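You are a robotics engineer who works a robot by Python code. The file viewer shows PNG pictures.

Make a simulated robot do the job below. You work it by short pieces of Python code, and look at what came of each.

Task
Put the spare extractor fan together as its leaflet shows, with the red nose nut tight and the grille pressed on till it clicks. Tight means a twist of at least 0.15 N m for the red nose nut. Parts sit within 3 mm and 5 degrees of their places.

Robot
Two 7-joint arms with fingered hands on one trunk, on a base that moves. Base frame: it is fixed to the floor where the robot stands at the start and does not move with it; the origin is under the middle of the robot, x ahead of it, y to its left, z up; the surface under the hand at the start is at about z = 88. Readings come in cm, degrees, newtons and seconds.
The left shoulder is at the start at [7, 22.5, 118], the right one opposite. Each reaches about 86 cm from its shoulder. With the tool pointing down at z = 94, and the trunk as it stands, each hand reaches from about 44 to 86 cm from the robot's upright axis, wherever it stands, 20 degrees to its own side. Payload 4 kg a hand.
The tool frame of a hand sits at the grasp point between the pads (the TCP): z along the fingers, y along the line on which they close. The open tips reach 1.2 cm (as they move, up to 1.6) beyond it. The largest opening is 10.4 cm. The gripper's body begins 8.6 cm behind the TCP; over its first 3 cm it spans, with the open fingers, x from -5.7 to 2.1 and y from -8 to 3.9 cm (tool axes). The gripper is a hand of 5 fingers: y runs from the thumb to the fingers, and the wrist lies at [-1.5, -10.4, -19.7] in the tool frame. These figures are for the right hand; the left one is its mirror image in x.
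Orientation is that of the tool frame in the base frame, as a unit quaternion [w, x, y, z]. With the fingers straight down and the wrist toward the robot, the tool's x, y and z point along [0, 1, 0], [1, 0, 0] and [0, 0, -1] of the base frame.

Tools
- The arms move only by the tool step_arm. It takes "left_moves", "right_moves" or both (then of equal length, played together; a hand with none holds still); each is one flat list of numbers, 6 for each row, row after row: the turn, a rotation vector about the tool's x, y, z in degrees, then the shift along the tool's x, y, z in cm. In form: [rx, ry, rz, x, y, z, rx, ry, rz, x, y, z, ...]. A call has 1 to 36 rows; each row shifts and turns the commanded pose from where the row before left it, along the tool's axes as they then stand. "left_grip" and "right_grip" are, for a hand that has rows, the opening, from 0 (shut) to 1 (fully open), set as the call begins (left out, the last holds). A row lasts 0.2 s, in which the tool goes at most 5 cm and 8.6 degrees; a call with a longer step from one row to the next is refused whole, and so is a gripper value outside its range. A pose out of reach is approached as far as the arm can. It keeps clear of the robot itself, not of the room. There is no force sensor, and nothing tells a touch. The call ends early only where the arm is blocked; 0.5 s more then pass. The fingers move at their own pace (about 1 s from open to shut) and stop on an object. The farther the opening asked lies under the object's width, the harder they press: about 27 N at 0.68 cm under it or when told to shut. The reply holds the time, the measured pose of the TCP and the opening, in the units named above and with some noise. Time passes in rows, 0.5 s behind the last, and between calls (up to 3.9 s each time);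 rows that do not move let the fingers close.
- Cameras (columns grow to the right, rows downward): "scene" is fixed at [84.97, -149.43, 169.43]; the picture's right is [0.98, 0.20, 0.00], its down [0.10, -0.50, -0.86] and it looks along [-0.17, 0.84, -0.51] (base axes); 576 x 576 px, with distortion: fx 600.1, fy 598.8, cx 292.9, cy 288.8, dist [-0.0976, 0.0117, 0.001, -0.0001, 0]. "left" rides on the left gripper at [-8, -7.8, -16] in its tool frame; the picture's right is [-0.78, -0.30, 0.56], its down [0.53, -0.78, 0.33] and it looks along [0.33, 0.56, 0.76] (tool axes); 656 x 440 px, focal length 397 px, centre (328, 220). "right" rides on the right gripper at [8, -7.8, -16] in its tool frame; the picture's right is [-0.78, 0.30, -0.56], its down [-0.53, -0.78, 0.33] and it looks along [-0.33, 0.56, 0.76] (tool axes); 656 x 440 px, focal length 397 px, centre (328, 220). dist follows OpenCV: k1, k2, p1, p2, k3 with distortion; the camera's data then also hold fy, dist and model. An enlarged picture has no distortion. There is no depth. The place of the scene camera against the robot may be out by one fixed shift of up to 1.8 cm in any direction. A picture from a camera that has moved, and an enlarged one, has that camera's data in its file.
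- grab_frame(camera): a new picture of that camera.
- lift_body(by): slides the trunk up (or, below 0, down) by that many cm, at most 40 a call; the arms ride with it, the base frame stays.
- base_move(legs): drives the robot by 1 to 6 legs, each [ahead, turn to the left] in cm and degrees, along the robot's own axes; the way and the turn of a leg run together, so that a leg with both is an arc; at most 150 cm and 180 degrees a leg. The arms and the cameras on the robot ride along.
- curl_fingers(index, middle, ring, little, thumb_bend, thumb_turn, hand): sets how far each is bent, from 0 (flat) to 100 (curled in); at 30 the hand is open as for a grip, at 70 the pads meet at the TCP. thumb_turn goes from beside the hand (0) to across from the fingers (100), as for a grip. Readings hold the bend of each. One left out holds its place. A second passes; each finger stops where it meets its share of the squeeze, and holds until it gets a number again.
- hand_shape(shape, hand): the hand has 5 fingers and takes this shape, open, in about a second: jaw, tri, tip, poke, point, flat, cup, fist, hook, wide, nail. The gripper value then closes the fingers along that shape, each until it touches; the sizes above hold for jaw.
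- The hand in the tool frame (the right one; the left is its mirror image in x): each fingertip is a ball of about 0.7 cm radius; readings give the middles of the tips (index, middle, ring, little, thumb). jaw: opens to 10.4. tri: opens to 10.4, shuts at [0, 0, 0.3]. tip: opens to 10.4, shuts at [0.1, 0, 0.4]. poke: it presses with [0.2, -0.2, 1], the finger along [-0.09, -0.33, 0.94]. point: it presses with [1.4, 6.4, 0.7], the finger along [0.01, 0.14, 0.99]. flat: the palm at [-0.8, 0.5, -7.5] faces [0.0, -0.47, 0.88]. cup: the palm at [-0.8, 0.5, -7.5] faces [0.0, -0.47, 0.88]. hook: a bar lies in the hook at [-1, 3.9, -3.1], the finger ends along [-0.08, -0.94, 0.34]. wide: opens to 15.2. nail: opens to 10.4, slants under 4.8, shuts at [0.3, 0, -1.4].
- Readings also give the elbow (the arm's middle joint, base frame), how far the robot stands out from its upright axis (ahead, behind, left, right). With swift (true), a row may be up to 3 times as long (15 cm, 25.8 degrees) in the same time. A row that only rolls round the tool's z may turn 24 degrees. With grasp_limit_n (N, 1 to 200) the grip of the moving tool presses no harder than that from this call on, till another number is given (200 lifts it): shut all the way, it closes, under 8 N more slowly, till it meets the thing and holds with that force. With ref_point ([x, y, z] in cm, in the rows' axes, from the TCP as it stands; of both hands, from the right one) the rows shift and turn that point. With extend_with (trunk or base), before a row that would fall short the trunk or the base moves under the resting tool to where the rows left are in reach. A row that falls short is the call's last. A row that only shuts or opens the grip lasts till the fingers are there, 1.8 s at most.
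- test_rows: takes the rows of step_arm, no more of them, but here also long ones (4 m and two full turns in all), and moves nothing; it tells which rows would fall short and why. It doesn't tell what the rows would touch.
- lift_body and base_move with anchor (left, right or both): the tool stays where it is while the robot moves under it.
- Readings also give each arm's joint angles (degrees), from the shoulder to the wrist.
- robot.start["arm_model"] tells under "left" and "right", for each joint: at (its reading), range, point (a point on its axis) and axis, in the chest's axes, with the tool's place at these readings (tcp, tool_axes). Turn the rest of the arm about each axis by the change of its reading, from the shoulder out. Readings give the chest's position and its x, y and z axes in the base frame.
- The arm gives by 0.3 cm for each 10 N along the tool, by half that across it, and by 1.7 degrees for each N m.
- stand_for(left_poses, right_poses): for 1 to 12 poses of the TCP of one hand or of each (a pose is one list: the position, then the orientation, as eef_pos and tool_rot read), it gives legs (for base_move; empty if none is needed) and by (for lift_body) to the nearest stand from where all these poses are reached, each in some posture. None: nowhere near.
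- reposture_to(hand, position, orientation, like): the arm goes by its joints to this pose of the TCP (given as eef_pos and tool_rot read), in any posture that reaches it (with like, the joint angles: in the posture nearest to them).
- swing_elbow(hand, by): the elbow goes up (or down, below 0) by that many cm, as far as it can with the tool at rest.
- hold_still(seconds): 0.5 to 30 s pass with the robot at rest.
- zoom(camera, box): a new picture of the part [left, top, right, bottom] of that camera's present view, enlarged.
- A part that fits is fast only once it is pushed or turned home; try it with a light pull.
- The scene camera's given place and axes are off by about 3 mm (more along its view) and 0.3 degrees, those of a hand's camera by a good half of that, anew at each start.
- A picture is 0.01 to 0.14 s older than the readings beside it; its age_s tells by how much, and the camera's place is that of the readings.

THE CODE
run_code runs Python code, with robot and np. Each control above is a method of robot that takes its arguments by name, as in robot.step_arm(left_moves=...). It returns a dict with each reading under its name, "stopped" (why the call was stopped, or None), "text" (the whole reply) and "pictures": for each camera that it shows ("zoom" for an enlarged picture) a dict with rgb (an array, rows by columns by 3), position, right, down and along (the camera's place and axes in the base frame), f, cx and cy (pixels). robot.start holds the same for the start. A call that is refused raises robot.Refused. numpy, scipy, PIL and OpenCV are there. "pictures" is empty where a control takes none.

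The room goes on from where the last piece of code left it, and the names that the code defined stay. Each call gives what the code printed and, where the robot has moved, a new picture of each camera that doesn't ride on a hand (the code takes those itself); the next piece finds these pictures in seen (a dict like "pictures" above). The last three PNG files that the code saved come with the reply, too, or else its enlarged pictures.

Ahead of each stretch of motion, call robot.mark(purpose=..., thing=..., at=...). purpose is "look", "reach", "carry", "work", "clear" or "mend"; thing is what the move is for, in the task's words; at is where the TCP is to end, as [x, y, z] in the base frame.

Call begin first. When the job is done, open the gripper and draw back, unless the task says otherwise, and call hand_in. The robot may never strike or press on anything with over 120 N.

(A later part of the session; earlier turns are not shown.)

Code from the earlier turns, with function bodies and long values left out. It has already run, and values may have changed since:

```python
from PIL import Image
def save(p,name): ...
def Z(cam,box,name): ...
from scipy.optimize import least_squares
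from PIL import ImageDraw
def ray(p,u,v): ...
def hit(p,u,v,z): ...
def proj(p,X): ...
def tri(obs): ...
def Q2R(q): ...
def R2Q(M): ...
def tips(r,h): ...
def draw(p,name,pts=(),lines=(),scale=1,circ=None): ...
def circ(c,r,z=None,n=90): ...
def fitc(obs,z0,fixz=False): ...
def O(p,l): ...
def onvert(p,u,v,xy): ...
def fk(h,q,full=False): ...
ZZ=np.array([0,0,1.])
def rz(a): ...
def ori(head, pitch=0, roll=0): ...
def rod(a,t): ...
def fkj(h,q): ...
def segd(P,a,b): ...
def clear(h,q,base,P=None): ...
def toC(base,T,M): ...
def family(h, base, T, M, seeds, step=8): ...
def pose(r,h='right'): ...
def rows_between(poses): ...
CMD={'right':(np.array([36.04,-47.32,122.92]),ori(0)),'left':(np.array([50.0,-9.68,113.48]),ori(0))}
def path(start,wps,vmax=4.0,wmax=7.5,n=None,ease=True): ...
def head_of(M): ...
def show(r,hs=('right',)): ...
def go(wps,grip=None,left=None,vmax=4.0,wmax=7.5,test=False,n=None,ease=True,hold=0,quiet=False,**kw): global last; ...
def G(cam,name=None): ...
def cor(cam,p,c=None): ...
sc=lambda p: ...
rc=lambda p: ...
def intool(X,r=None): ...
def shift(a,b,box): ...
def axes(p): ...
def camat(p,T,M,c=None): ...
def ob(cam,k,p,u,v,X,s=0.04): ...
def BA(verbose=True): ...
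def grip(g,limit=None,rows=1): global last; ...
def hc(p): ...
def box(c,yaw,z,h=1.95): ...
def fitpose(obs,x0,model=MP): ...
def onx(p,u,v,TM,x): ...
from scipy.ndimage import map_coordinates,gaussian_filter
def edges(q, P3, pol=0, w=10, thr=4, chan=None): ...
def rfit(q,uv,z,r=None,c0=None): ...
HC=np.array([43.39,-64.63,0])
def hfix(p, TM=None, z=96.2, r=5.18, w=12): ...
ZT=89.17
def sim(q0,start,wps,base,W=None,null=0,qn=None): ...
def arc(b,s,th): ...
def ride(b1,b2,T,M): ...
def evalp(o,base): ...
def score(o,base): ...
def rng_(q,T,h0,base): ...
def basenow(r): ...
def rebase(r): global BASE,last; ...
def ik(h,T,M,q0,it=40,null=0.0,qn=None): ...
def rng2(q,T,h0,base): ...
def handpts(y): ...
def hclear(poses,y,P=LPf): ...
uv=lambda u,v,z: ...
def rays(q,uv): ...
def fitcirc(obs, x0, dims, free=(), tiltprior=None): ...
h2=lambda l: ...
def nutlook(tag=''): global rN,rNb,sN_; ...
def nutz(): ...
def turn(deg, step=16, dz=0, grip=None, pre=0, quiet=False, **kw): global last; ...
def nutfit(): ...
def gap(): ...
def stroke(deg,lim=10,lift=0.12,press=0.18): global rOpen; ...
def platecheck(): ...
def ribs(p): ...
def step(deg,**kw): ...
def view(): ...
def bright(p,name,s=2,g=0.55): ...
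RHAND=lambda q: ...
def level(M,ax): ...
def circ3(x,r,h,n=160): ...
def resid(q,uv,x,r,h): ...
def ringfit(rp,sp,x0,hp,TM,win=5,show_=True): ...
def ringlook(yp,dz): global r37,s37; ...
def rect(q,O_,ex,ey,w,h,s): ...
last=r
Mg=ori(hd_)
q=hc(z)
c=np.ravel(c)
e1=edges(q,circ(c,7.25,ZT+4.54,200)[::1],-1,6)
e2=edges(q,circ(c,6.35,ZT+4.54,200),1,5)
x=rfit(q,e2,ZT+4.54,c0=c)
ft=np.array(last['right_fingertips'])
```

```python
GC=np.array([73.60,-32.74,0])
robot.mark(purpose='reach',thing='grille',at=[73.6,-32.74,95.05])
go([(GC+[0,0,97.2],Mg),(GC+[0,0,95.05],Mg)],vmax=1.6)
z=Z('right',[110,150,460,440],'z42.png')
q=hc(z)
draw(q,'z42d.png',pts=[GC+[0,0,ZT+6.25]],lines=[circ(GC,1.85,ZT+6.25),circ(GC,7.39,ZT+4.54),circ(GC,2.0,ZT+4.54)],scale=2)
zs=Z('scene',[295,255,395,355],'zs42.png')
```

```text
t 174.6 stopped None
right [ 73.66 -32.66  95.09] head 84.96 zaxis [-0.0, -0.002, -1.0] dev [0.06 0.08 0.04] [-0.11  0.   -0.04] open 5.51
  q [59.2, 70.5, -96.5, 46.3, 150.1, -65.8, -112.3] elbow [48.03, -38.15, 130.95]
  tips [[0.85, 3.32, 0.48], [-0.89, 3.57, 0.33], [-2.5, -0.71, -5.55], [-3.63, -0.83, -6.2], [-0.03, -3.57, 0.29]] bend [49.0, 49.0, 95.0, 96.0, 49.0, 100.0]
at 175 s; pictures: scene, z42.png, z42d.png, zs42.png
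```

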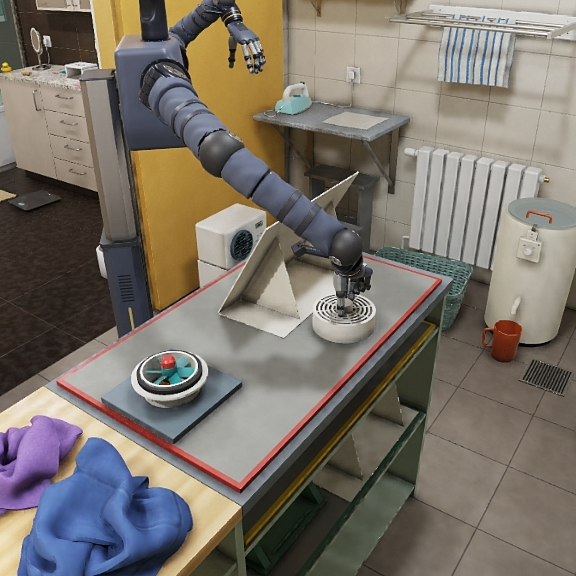

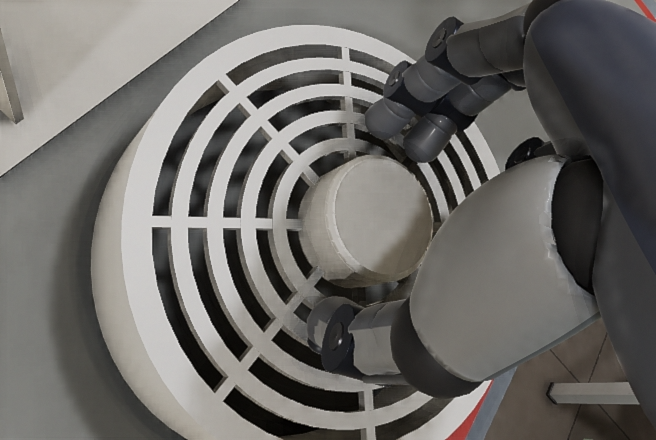

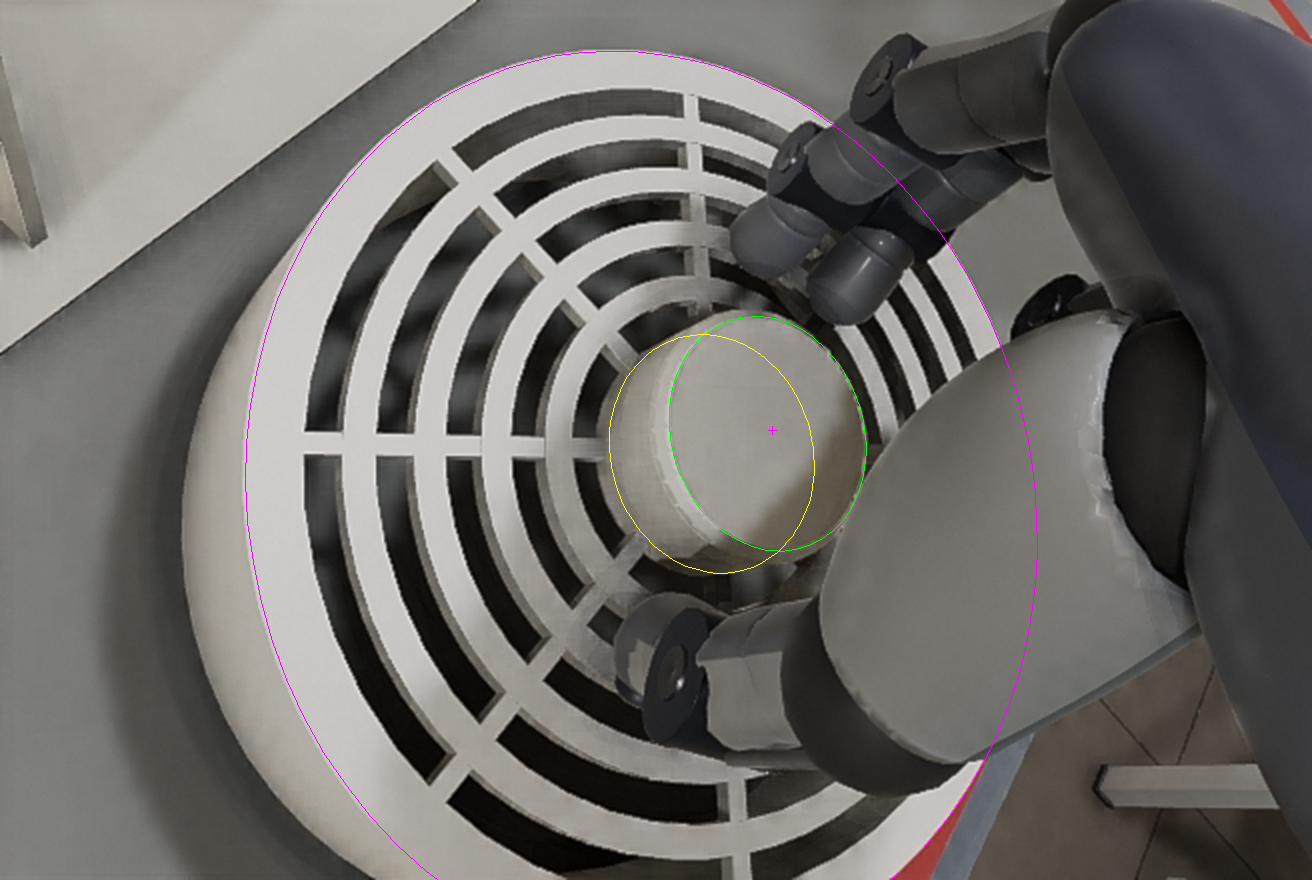

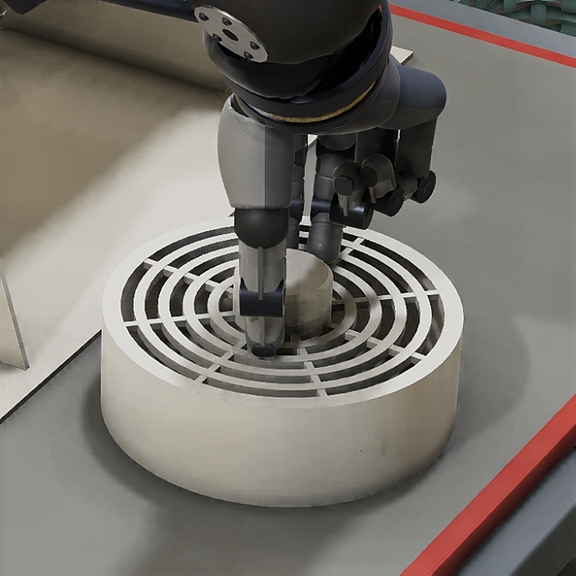

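```python
zref=z
grip(0.0,20)
z=Z('right',[110,150,460,440],'z43.png')
q=hc(z)
draw(q,'z43d.png',pts=[GC+[0,0,ZT+6.25]],lines=[circ(GC,1.85,ZT+6.25),circ(GC,7.39,ZT+4.54),circ(GC,2.0,ZT+4.54)],scale=2)
zs=Z('scene',[295,255,395,355],'zs43.png')
```

```text
t 175.9 stopped None
right [ 73.66 -32.69  95.12] head 84.96 zaxis [-0.0, -0.004, -1.0] dev [0.06 0.05 0.07] [-0.23  0.01 -0.04] open 3.16
  q [59.2, 70.6, -96.5, 46.4, 150.0, -65.8, -112.2] elbow [48.12, -38.01, 130.86]
  tips [[0.84, 2.06, 0.46], [-0.82, 2.12, 0.43], [-2.5, -0.71, -5.55], [-3.63, -0.83, -6.2], [0.01, -2.77, 0.32]] bend [59.0, 59.0, 96.0, 97.0, 55.0, 100.0]
at 176 s; pictures: scene, z43.png, z43d.png, zs43.png
```

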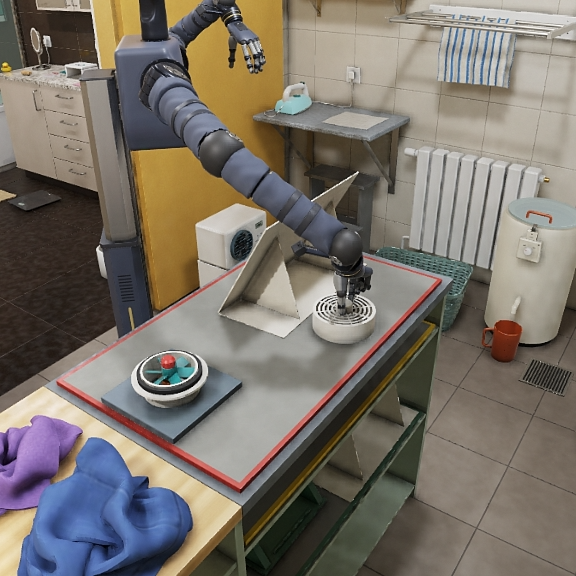

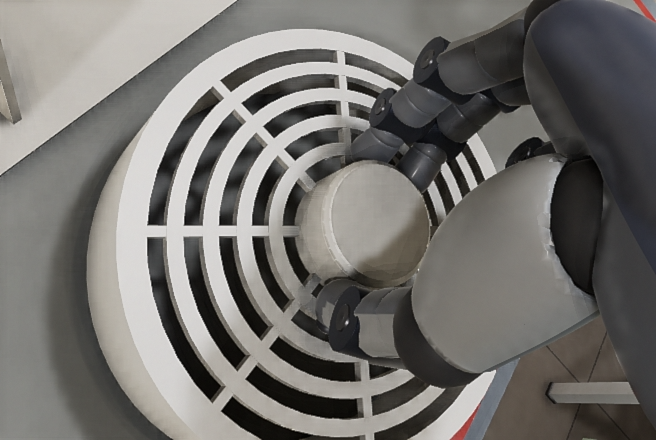

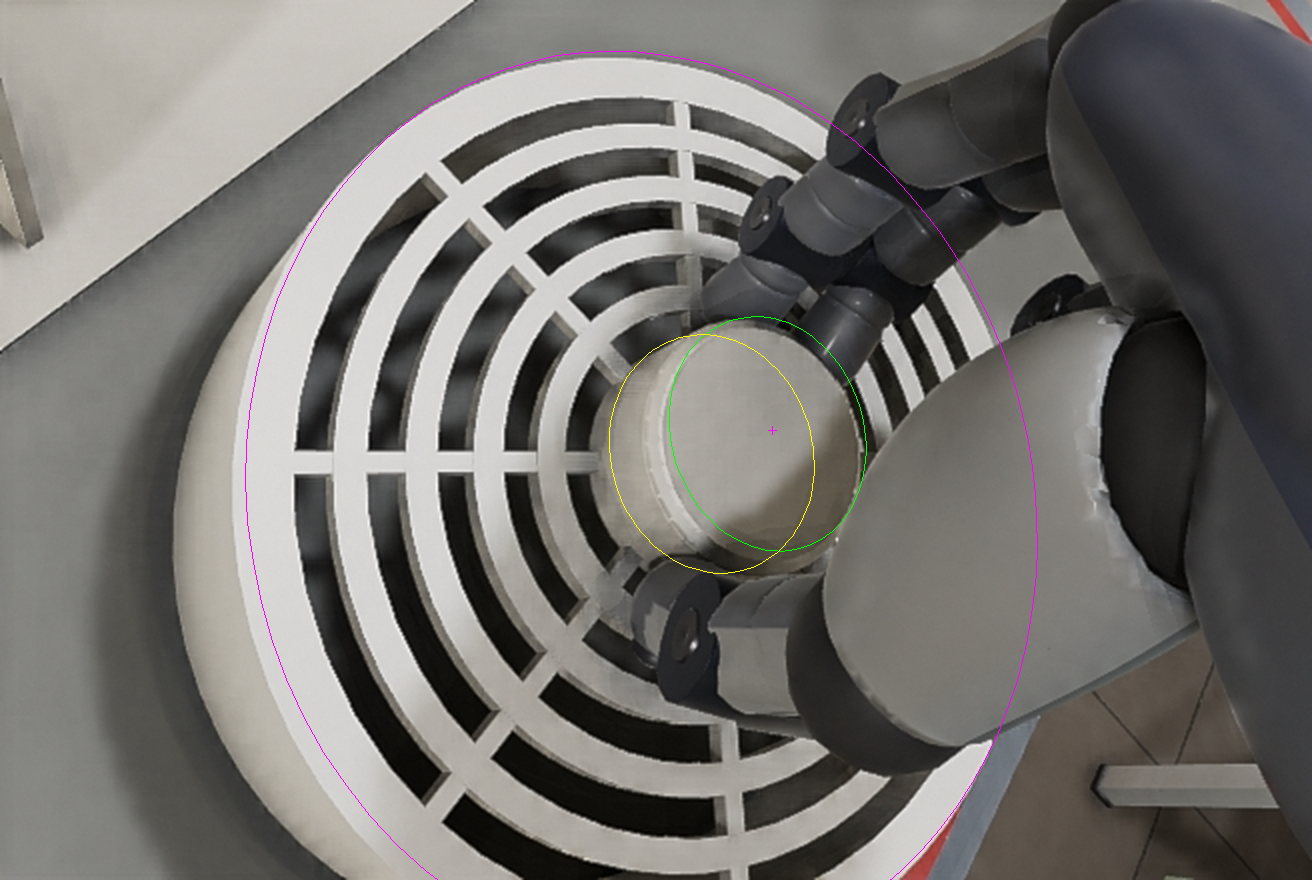

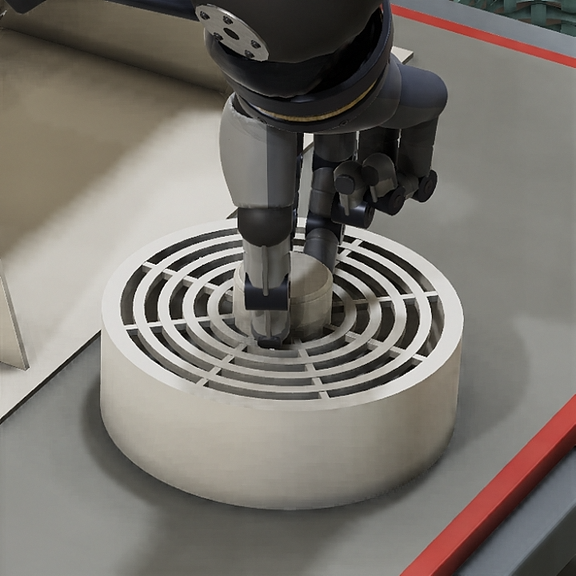

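```python
zg0=z
robot.mark(purpose='carry',thing='grille',at=[43.4,-64.6,107])
go([(GC+[0,0,97],Mg),(GC+[0,0,103],Mg)],vmax=2.2)
z=Z('right',[110,150,460,440],'z44.png')
q=hc(z)
T,M=CMD['right']
e1=edges(q,circ(GC+[0,-.25,0],7.39,T[2]-95.05+ZT+4.54,200),-1,8)
print(rfit(q,e1,T[2]-95.05+ZT+4.54,c0=GC))
q0=camat(zg0,GC+[0,0,95.05],Mg)
e0=edges(q0,circ(GC+[0,-.25,0],7.39,ZT+4.54,200),-1,8)
print(rfit(q0,e0,ZT+4.54,c0=GC))
zs=Z('scene',[295,230,395,330],'zs44.png')
```

```text
t 177.5 stopped None
right [ 73.68 -32.76 102.96] head 84.96 zaxis [-0.0, -0.004, -1.0] dev [ 0.08 -0.02 -0.04] [-0.23  0.01 -0.04] open 2.81
  q [68.1, 78.9, -93.2, 57.8, 139.8, -69.4, -101.3] elbow [45.93, -40.69, 134.82]
  tips [[0.84, 2.06, 0.46], [-0.82, 2.12, 0.43], [-2.58, -0.52, -6.51], [-3.73, -0.63, -6.93], [0.08, -2.58, 0.26]] bend [59.0, 60.0, 100.0, 100.0, 55.0, 100.0]
(array([ 73.61, -32.81,   7.42]), np.float64(0.8389830508474576), 118)
(array([ 73.5 , -32.95,   7.39]), np.float64(0.8842975206611571), 121)
at 178 s; pictures: scene, z44.png, zs44.png
```

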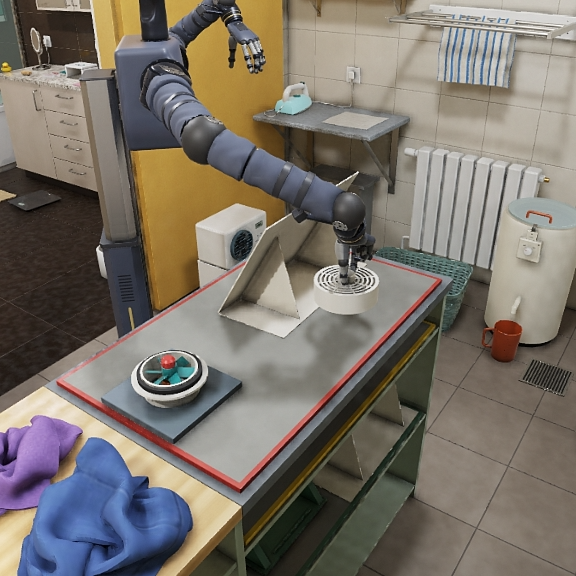

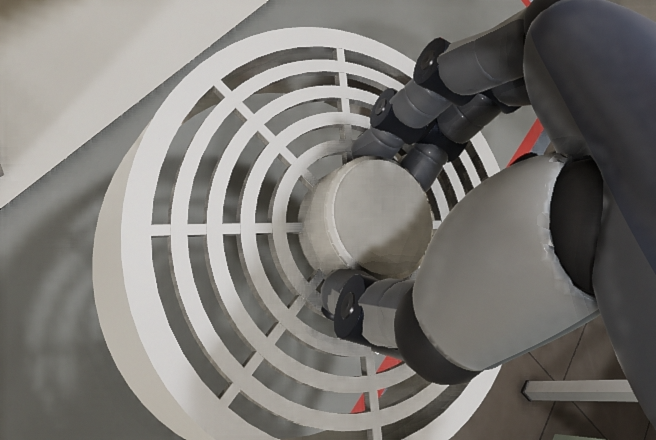

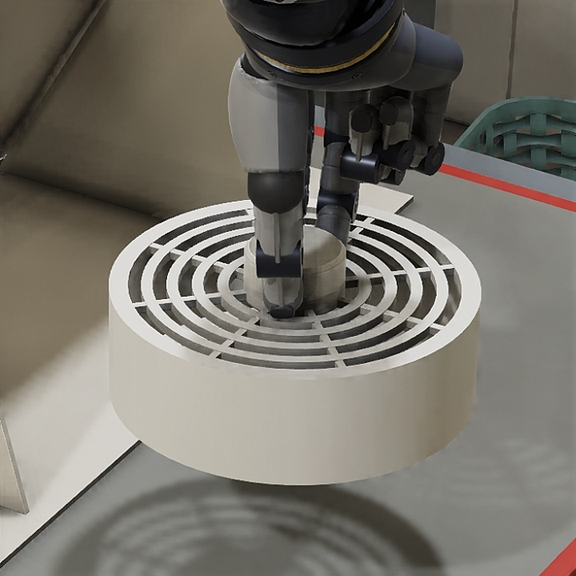

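```python
Mp=ori(-5)
wps=[(uv(81,-14,108),ori(70)),(uv(75,-33,109),ori(30)),(HC+[0,0,107.5],Mp)]
print([w[0] for w in wps])
pr=go(wps,test=True,vmax=3.2,wmax=6.5)
BASE=basenow(last)
o=sim(last['right_joint angles'],CMD['right'],wps,BASE);print(evalp(o,BASE))
```

```text
[array([ 69.17, -44.42, 108.  ]), array([ 56.25, -59.58, 109.  ]), array([ 43.39, -64.63, 107.5 ])]
18 every row is in reach
right fingertips at the last pose, as now bent (base frame): [[45.7, -63.9, 107.1], [45.5, -65.7, 107.2], [42.8, -67.1, 114.1], [42.6, -68.2, 114.6], [40.9, -64.4, 107.3]]
clr 6.4 cam@0/26 err 0.00 lim 1 q [  70.  134. -117.   76.  163.  -35.  -76.] elb [ 17. -45. 144.]
at 178 s; pictures: scene
```

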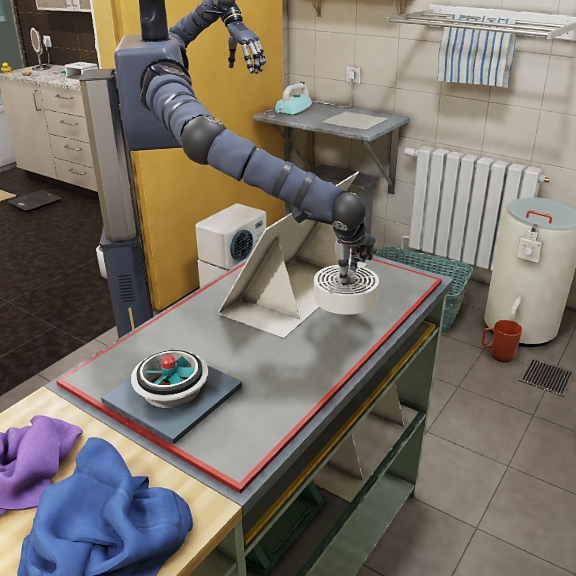

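```python
robot.mark(purpose='carry',thing='grille',at=[43.4,-64.6,104])
wps=[(uv(81,-14,107),ori(70)),(uv(75,-33,108.5),ori(30)),(HC+[0.6,0.2,107.3],ori(-3)),(HC+[0,0,104],Mp)]
go(wps,vmax=3.2,wmax=6.5)
z=Z('right',[110,150,460,440],'z45.png')
zs=Z('scene',[118,305,222,409],'zs45.png')
```

```text
t 181.6 stopped None
right [ 43.48 -64.62 103.97] head -4.78 zaxis [0.0, 0.0, -1.0] dev [ 0.09  0.01 -0.03] [0.   0.   0.22] open 2.81
  q [86.9, 136.1, -118.1, 73.5, 140.0, -38.2, -65.2] elbow [14.72, -44.63, 137.82]
  tips [[0.98, 2.02, 0.47], [-0.82, 2.12, 0.43], [-2.45, -0.54, -6.55], [-3.73, -0.63, -6.93], [0.08, -2.58, 0.26]] bend [59.0, 60.0, 100.0, 100.0, 55.0, 100.0]
at 182 s; pictures: scene, z45.png, zs45.png
```

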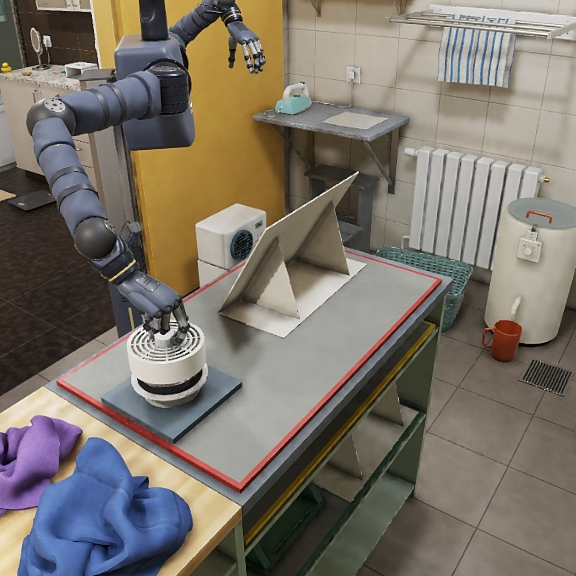

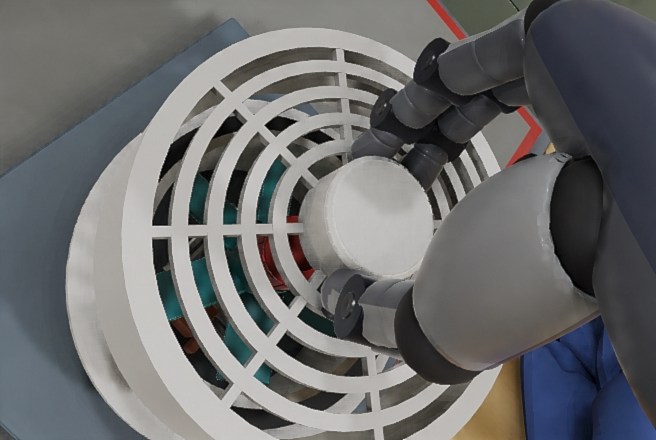

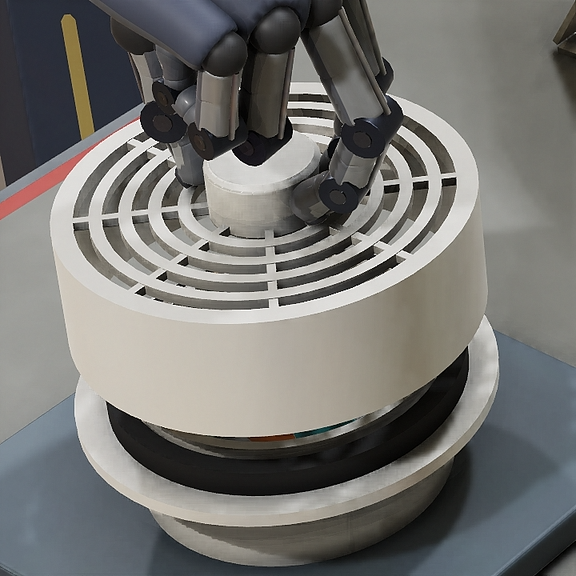

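```python
T,M=CMD['right']
qh=hc(z);qs=sc(zs)
gx=np.r_[T[0],T[1],T[2]-5.88,0,0]
def gdraw(gx,R=7.39):
    L=[circ3(gx,R,4.54),circ3(gx,R,0),circ3(gx,6.47,4.54),circ(HC,7.53,94.85),circ3(gx,1.85,6.25)]
    draw(qh,'a.png',lines=L,scale=2);draw(qs,'b.png',lines=L,scale=2)
gdraw(gx)
```

```text
at 182 s; pictures: a.png, b.png
```

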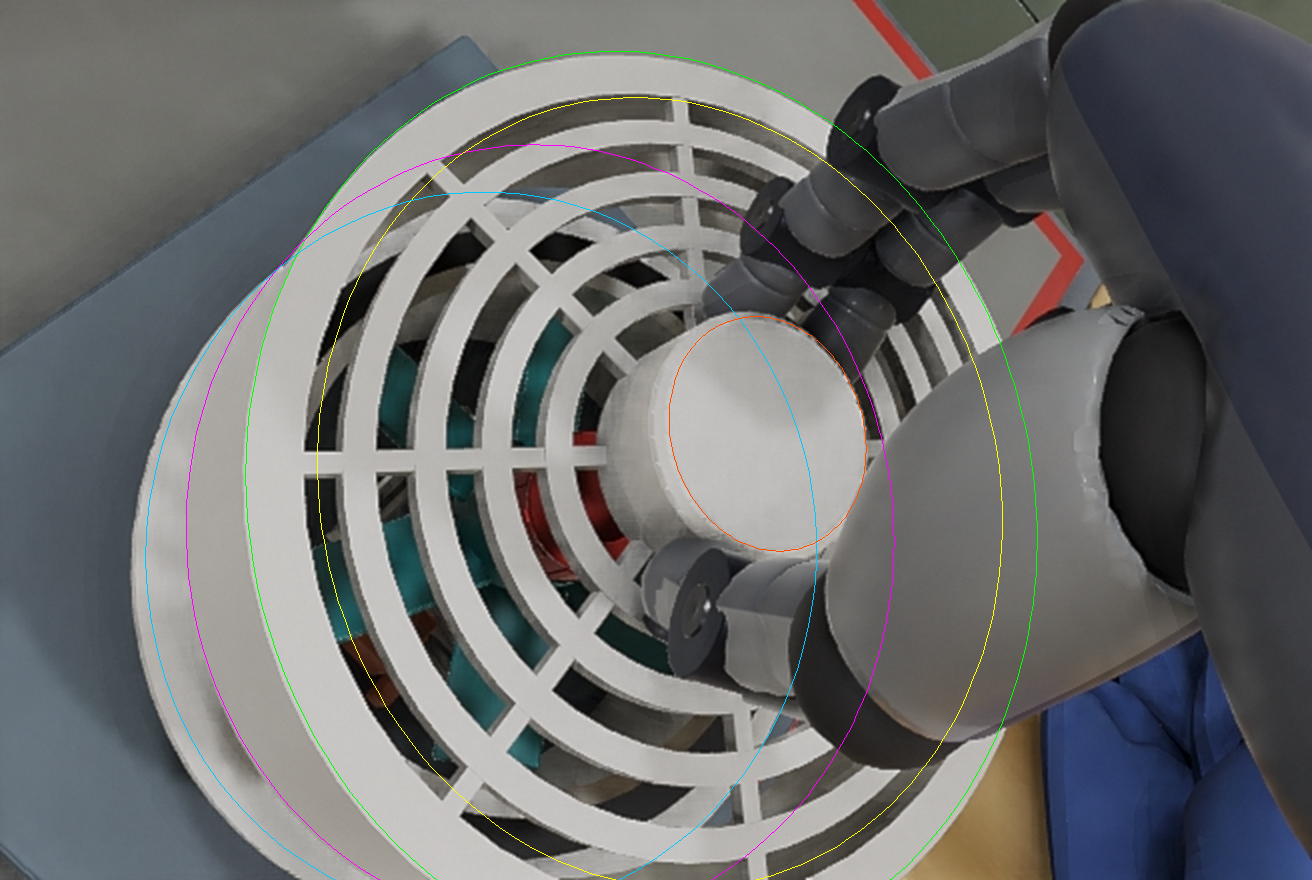

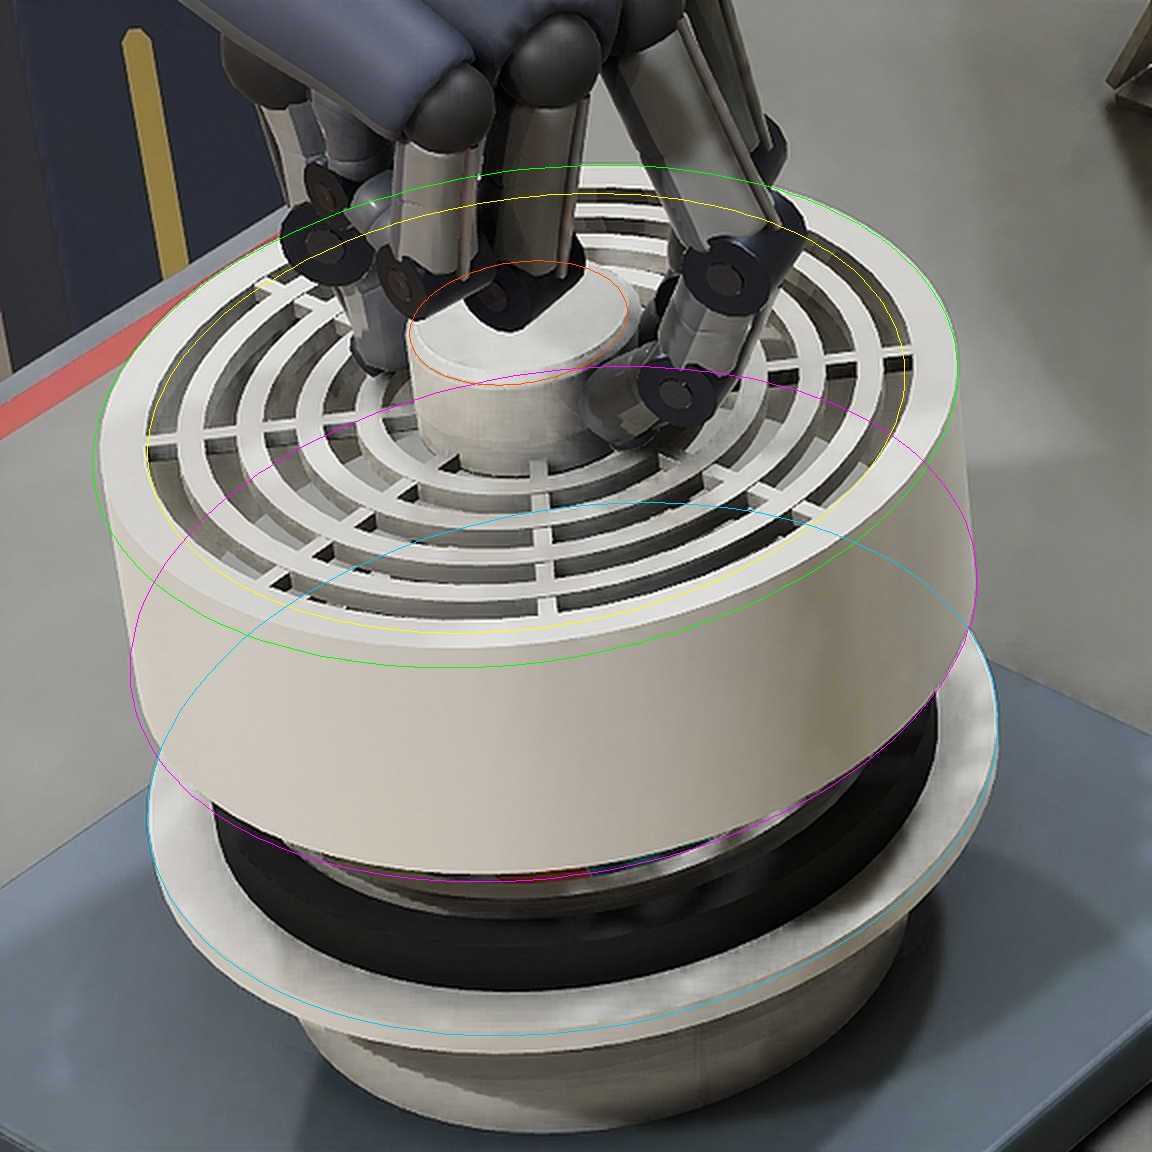

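```python
def arc(P,q,cond):
    return P[cond(P)]
def circ3a(x,r,h,a0,a1,n=90):
    a=np.array([x[3],x[4],1.]);a/=np.linalg.norm(a);e1=np.cross([0,1,0],a);e1/=np.linalg.norm(e1);e2=np.cross(a,e1)
    t=np.radians(np.linspace(a0,a1,n))[:,None];return x[:3]+a*h+r*(np.cos(t)*e1+np.sin(t)*e2)
def az(q): 
    d=q['position']-HC;return np.degrees(np.arctan2(d[1],d[0]))
print(az(qh),az(qs))
def edges2(q,P3,cen,pol=0,w=10,thr=3):
    im=np.asarray(q['rgb'],np.float32).mean(2);im=gaussian_filter(im,0.8)
    uv_=proj(q,P3);c=proj(q,cen)[0];out=[]
    for i in range(1,len(uv_)-1):
        t=uv_[i+1]-uv_[i-1];n=np.array([t[1],-t[0]])/np.linalg.norm(t)
        if n@(uv_[i]-c)<0:n=-n
        s=np.arange(-w,w+.01,.25);pp=uv_[i]+s[:,None]*n
        if pp.min()<2 or pp[:,0].max()>im.shape[1]-3 or pp[:,1].max()>im.shape[0]-3: continue
        g=np.gradient(map_coordinates(im,[pp[:,1],pp[:,0]],order=1),.25);g=np.abs(g) if pol==0 else g*pol
        j=np.argmax(g)
        if g[j]>thr and 0<j<len(s)-1: out.append(pp[j])
    return np.array(out).reshape(-1,2)
def EA(q,x,r,h,a0,a1,pol,w,thr=3,n=60):
    return edges2(q,circ3a(x,r,h,a0,a1,n),circ3a(x,0,h,0,1,1)[0],pol,w,thr)
def showpts(q,sets,name,scale=2):
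    im=Image.fromarray(np.asarray(q['rgb']).astype(np.uint8));im=im.resize((im.width*scale,im.height*scale),Image.LANCZOS);d=ImageDraw.Draw(im)
    cols=[(0,255,0),(255,0,255),(255,255,0),(0,200,255),(255,80,0),(255,0,0)]
    for i,s_ in enumerate(sets):
        for u,v in s_:
            u=(u+.5)*scale-.5;v=(v+.5)*scale-.5;d.ellipse([u-1.5,v-1.5,u+1.5,v+1.5],fill=cols[i%6])
    im.save(name)
ah,as_=az(qh),az(qs)
FX=np.array([HC[0],HC[1],94.85,0,0])
h_top=np.r_[EA(qh,gx,7.39,4.54,ah-150,ah+40,-1,5,2,120),EA(qh,gx,7.39,4.54,ah+70,ah+90,-1,5,2,20)]
h_bot=EA(qh,gx,7.39,0,ah-35,ah+35,1,6,1)
h_fl=EA(qh,FX,7.53,-0.45,ah-40,ah+35,-1,8)
s_top=np.r_[EA(qs,gx,7.39,4.54,as_-140,as_+105,-1,12,2,120)]
s_bot=EA(qs,gx,7.39,0,as_-50,as_+50,-1,8)
s_fl=EA(qs,FX,7.53,-0.45,as_-80,as_+80,-1,5)
showpts(qh,[h_top,h_bot,h_fl],'a.png');showpts(qs,[s_top,s_bot,s_fl],'b.png')
```

```text
129.52601855054468 -63.70401101474952
at 182 s; pictures: a.png, b.png
```

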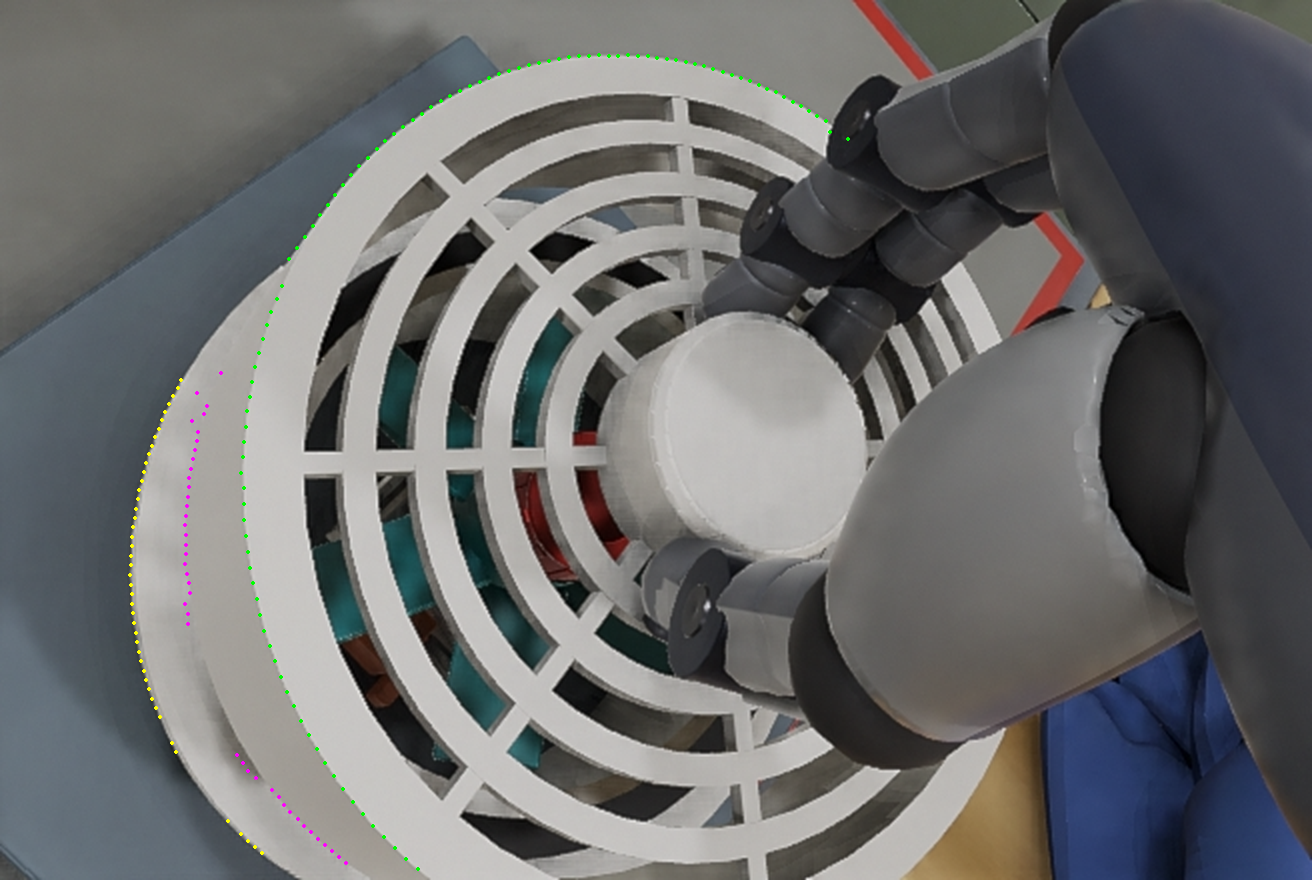

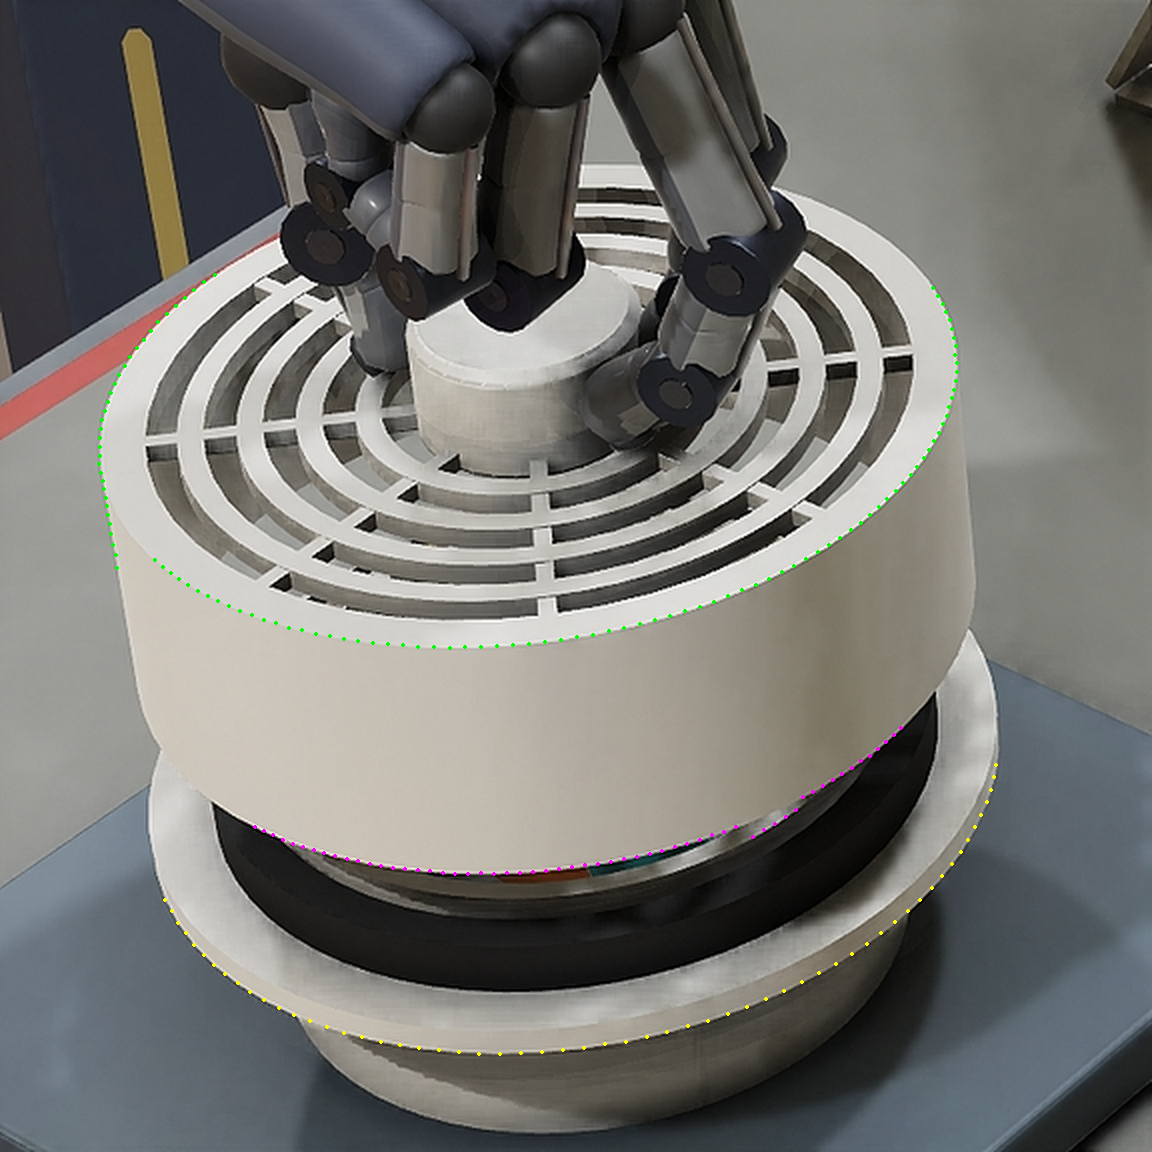

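```python
def box(P,x0,y0,x1,y1): return P[(P[:,0]*2>x0)&(P[:,0]*2<x1)&(P[:,1]*2>y0)&(P[:,1]*2<y1)]
ht=EA(qh,gx,7.39,4.54,0,360,-1,5,2,240)
h_top2=np.r_[box(ht,0,0,820,880),box(ht,965,270,1010,335),box(ht,900,750,1000,880)]
st=EA(qs,gx,7.39,4.54,0,360,-1,12,2,240)
s_top2=np.r_[box(st,0,280,1000,470),box(st,160,470,1000,700),box(st,585,150,630,180),box(st,800,150,1000,280)]
h_bot2=box(h_bot,0,430,400,880)
h_fl2=EA(qh,FX,7.53,-0.45,ah-50,ah+45,-1,8,2)
def joint(obsG,obsF,gx0,R0=7.35,H0=4.54,prior=0.15,pr=True):
    RG=[(c,h)+rays(q,uv_) for c,q,h,uv_ in obsG];RF=[(c,h)+rays(q,uv_) for c,q,h,uv_ in obsF]
    def res(o,d,cen,a,R):
        t=((cen-o)@a)/(d@a);return np.linalg.norm(o+d*t[:,None]-cen,axis=1)-R
    def f(x):
        a=np.array([x[3],x[4],1]);a/=np.linalg.norm(a);r=[]
        off={'h':x[7:10],'s':np.r_[x[10:12],0]}
        for c,h,o,d in RG: r.append(res(o+off[c],d,x[:3]+a*x[6]*h,a,x[5]))
        for c,h,o,d in RF: r.append(res(o+off[c],d,np.r_[HC[:2],94.85+h],ZZ,x[12]))
        r.append(x[7:10]/prior*0.06);r.append(x[10:12]/0.1*0.06);r.append([(x[6]-H0)/0.1*0.06,(x[12]-7.5)/0.05*0.06])
        return np.concatenate(r)
    s=least_squares(f,np.r_[gx0,R0,H0,0,0,0,0,0,7.5],loss='soft_l1',f_scale=0.03);x=s.x
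    if pr: print('bottom centre',x[:3],'off',x[:2]-HC[:2],'tilt deg',np.degrees(x[3:5]),'R,H',x[5:7],'hoff',x[7:10],'soff',x[10:12],'Rf',x[12].round(2),'rms',np.sqrt(np.mean(s.fun**2)).round(3))
    return x
X=joint([('h',qh,1,h_top2),('h',qh,0,h_bot2),('s',qs,1,s_top2),('s',qs,0,s_bot)],[('h',qh,-.45,h_fl2),('s',qs,-.45,s_fl)],gx)
fitcirc([(qs,'t',s_top2),(qs,'b',s_bot)],gx[:3],{'t':[7.3,4.54],'b':[7.3,0]},free=[('t',0),('b',0)])
fitcirc([(qh,'t',h_top2),(qh,'b',h_bot2)],gx[:3],{'t':[7.3,4.54],'b':[7.3,0]})
```

```text
bottom centre [ 43.5  -64.72  98.13] off [ 0.11 -0.09] tilt deg [0.   1.05] R,H [7.31 4.72] hoff [ 0.23 -0.1   0.  ] soff [ 0.05 -0.06] Rf 7.52 rms 0.035
pos [ 44.96 -67.72 100.7 ] tilt [-0.001, 0.019] dims [7.05 7.06] rms 0.045
pos [ 43.23 -64.58  98.36] tilt [0.003, 0.014] dims [] rms 0.024
at 182 s; pictures: none, as the robot has not moved
```

```python
Mp2=level(Mp,[X[3],X[4],1])
PC=HC+[-0.11,-0.02,0]
robot.mark(purpose='carry',thing='grille',at=[43.28,-64.65,101.6])
go([(PC+[0,0,103.0],Mp2),(PC+[0,0,101.6],Mp2)],vmax=0.8)
def gmeas(g0,name=None,pr=True):
    global z,zs,qh,qs
    z=robot.zoom(camera='right',box=[110,150,460,440])['pictures']['zoom'];zs=robot.zoom(camera='scene',box=[118,305,222,409])['pictures']['zoom']
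    qh=hc(z);qs=sc(zs)
    save(z,'a0.png');save(zs,'b0.png')
    L=[circ3(g0,7.31,4.72),circ3(g0,7.31,0),circ(HC,7.52,94.85)]
    draw(qs,'b.png',lines=L,scale=2)
gx=np.array([HC[0],HC[1],98.13-2.4,0,0])
gmeas(gx)
```

```text
t 182.9 stopped None
right [ 43.3  -64.53 101.64] head -5.10 zaxis [-0.001, 0.016, -1.0] dev [0.02 0.12 0.04] [-0.16  0.04 -0.11] open 2.79
  q [91.3, 135.3, -121.6, 70.6, 139.7, -38.5, -66.4] elbow [14.69, -45.09, 136.09]
  tips [[0.98, 2.02, 0.47], [-0.94, 2.0, 0.36], [-2.45, -0.54, -6.55], [-3.73, -0.63, -6.93], [0.08, -2.58, 0.26]] bend [59.0, 60.0, 100.0, 100.0, 55.0, 100.0]
at 183 s; pictures: scene, a0.png, b0.png, b.png
```

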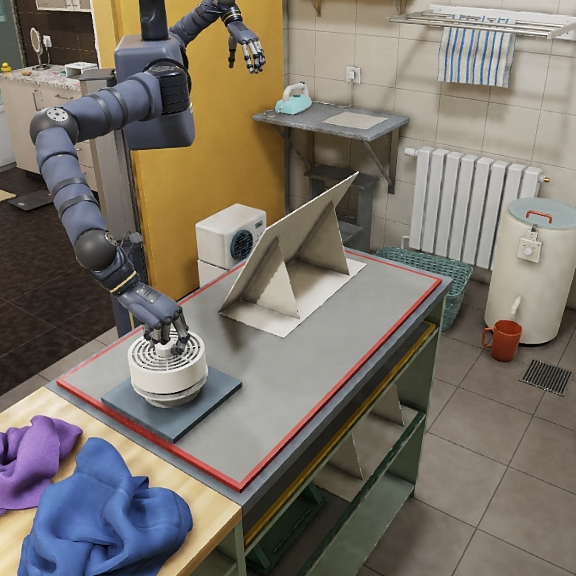

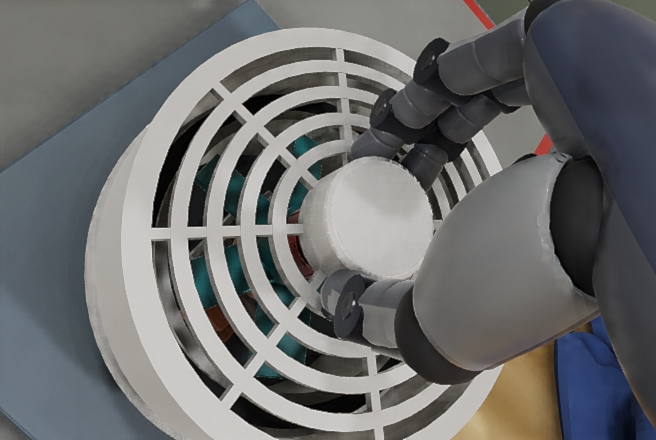

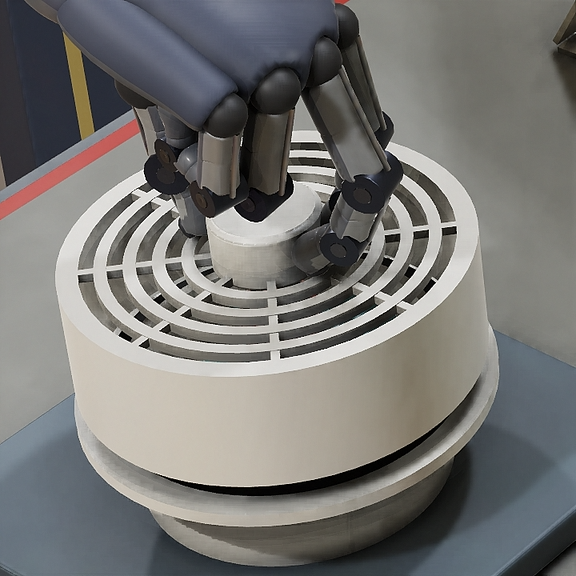

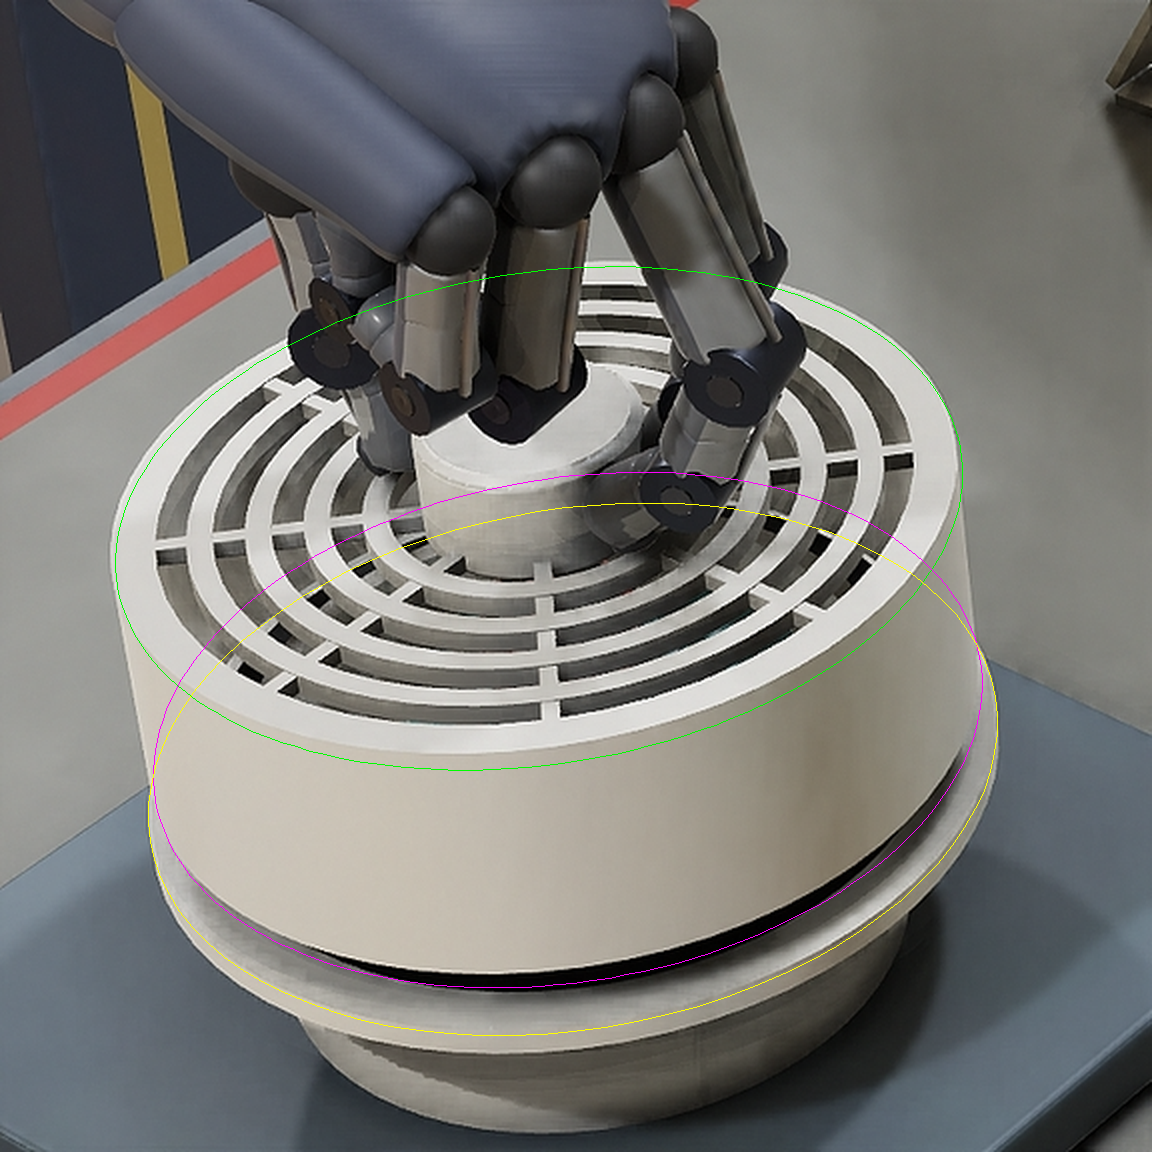

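```python
def gfit(g0,show_=True,hbot=True):
    g=np.array(g0,float)
    for it,w in enumerate((12,5)):
        ht=EA(qh,g,7.31,4.72,0,360,-1,5,2,240)
        hT=np.r_[box(ht,0,0,820,880),box(ht,965,270,1010,335),box(ht,900,750,1000,880)]
        sT=np.r_[EA(qs,g,7.31,4.72,as_-125,as_-90,-1,w,2,30),EA(qs,g,7.31,4.72,as_-70,as_+125,-1,w,2,120)]
        sB=EA(qs,g,7.31,0,as_-45,as_+55,-1,min(w,9))
        hF=EA(qh,FX,7.52,-0.45,ah-50,ah+45,-1,6,2)
        sF=EA(qs,FX,7.52,-0.45,as_-80,as_+80,-1,5)
        x=joint([('h',qh,1,hT),('s',qs,1,sT),('s',qs,0,sB)],[('h',qh,-.45,hF),('s',qs,-.45,sF)],g,7.31,4.72,pr=(it==1))
        g=x[:5]
    if show_: showpts(qh,[hT,hF],'a.png');showpts(qs,[sT,sB,sF],'b.png')
    return x
X=gfit(gx)
```

```text
bottom centre [ 43.32 -64.59  95.84] off [-0.07  0.04] tilt deg [-0.55  0.68] R,H [7.32 4.72] hoff [0.1  0.01 0.13] soff [ 0.06 -0.07] Rf 7.53 rms 0.012
at 183 s; pictures: a.png, b.png
```

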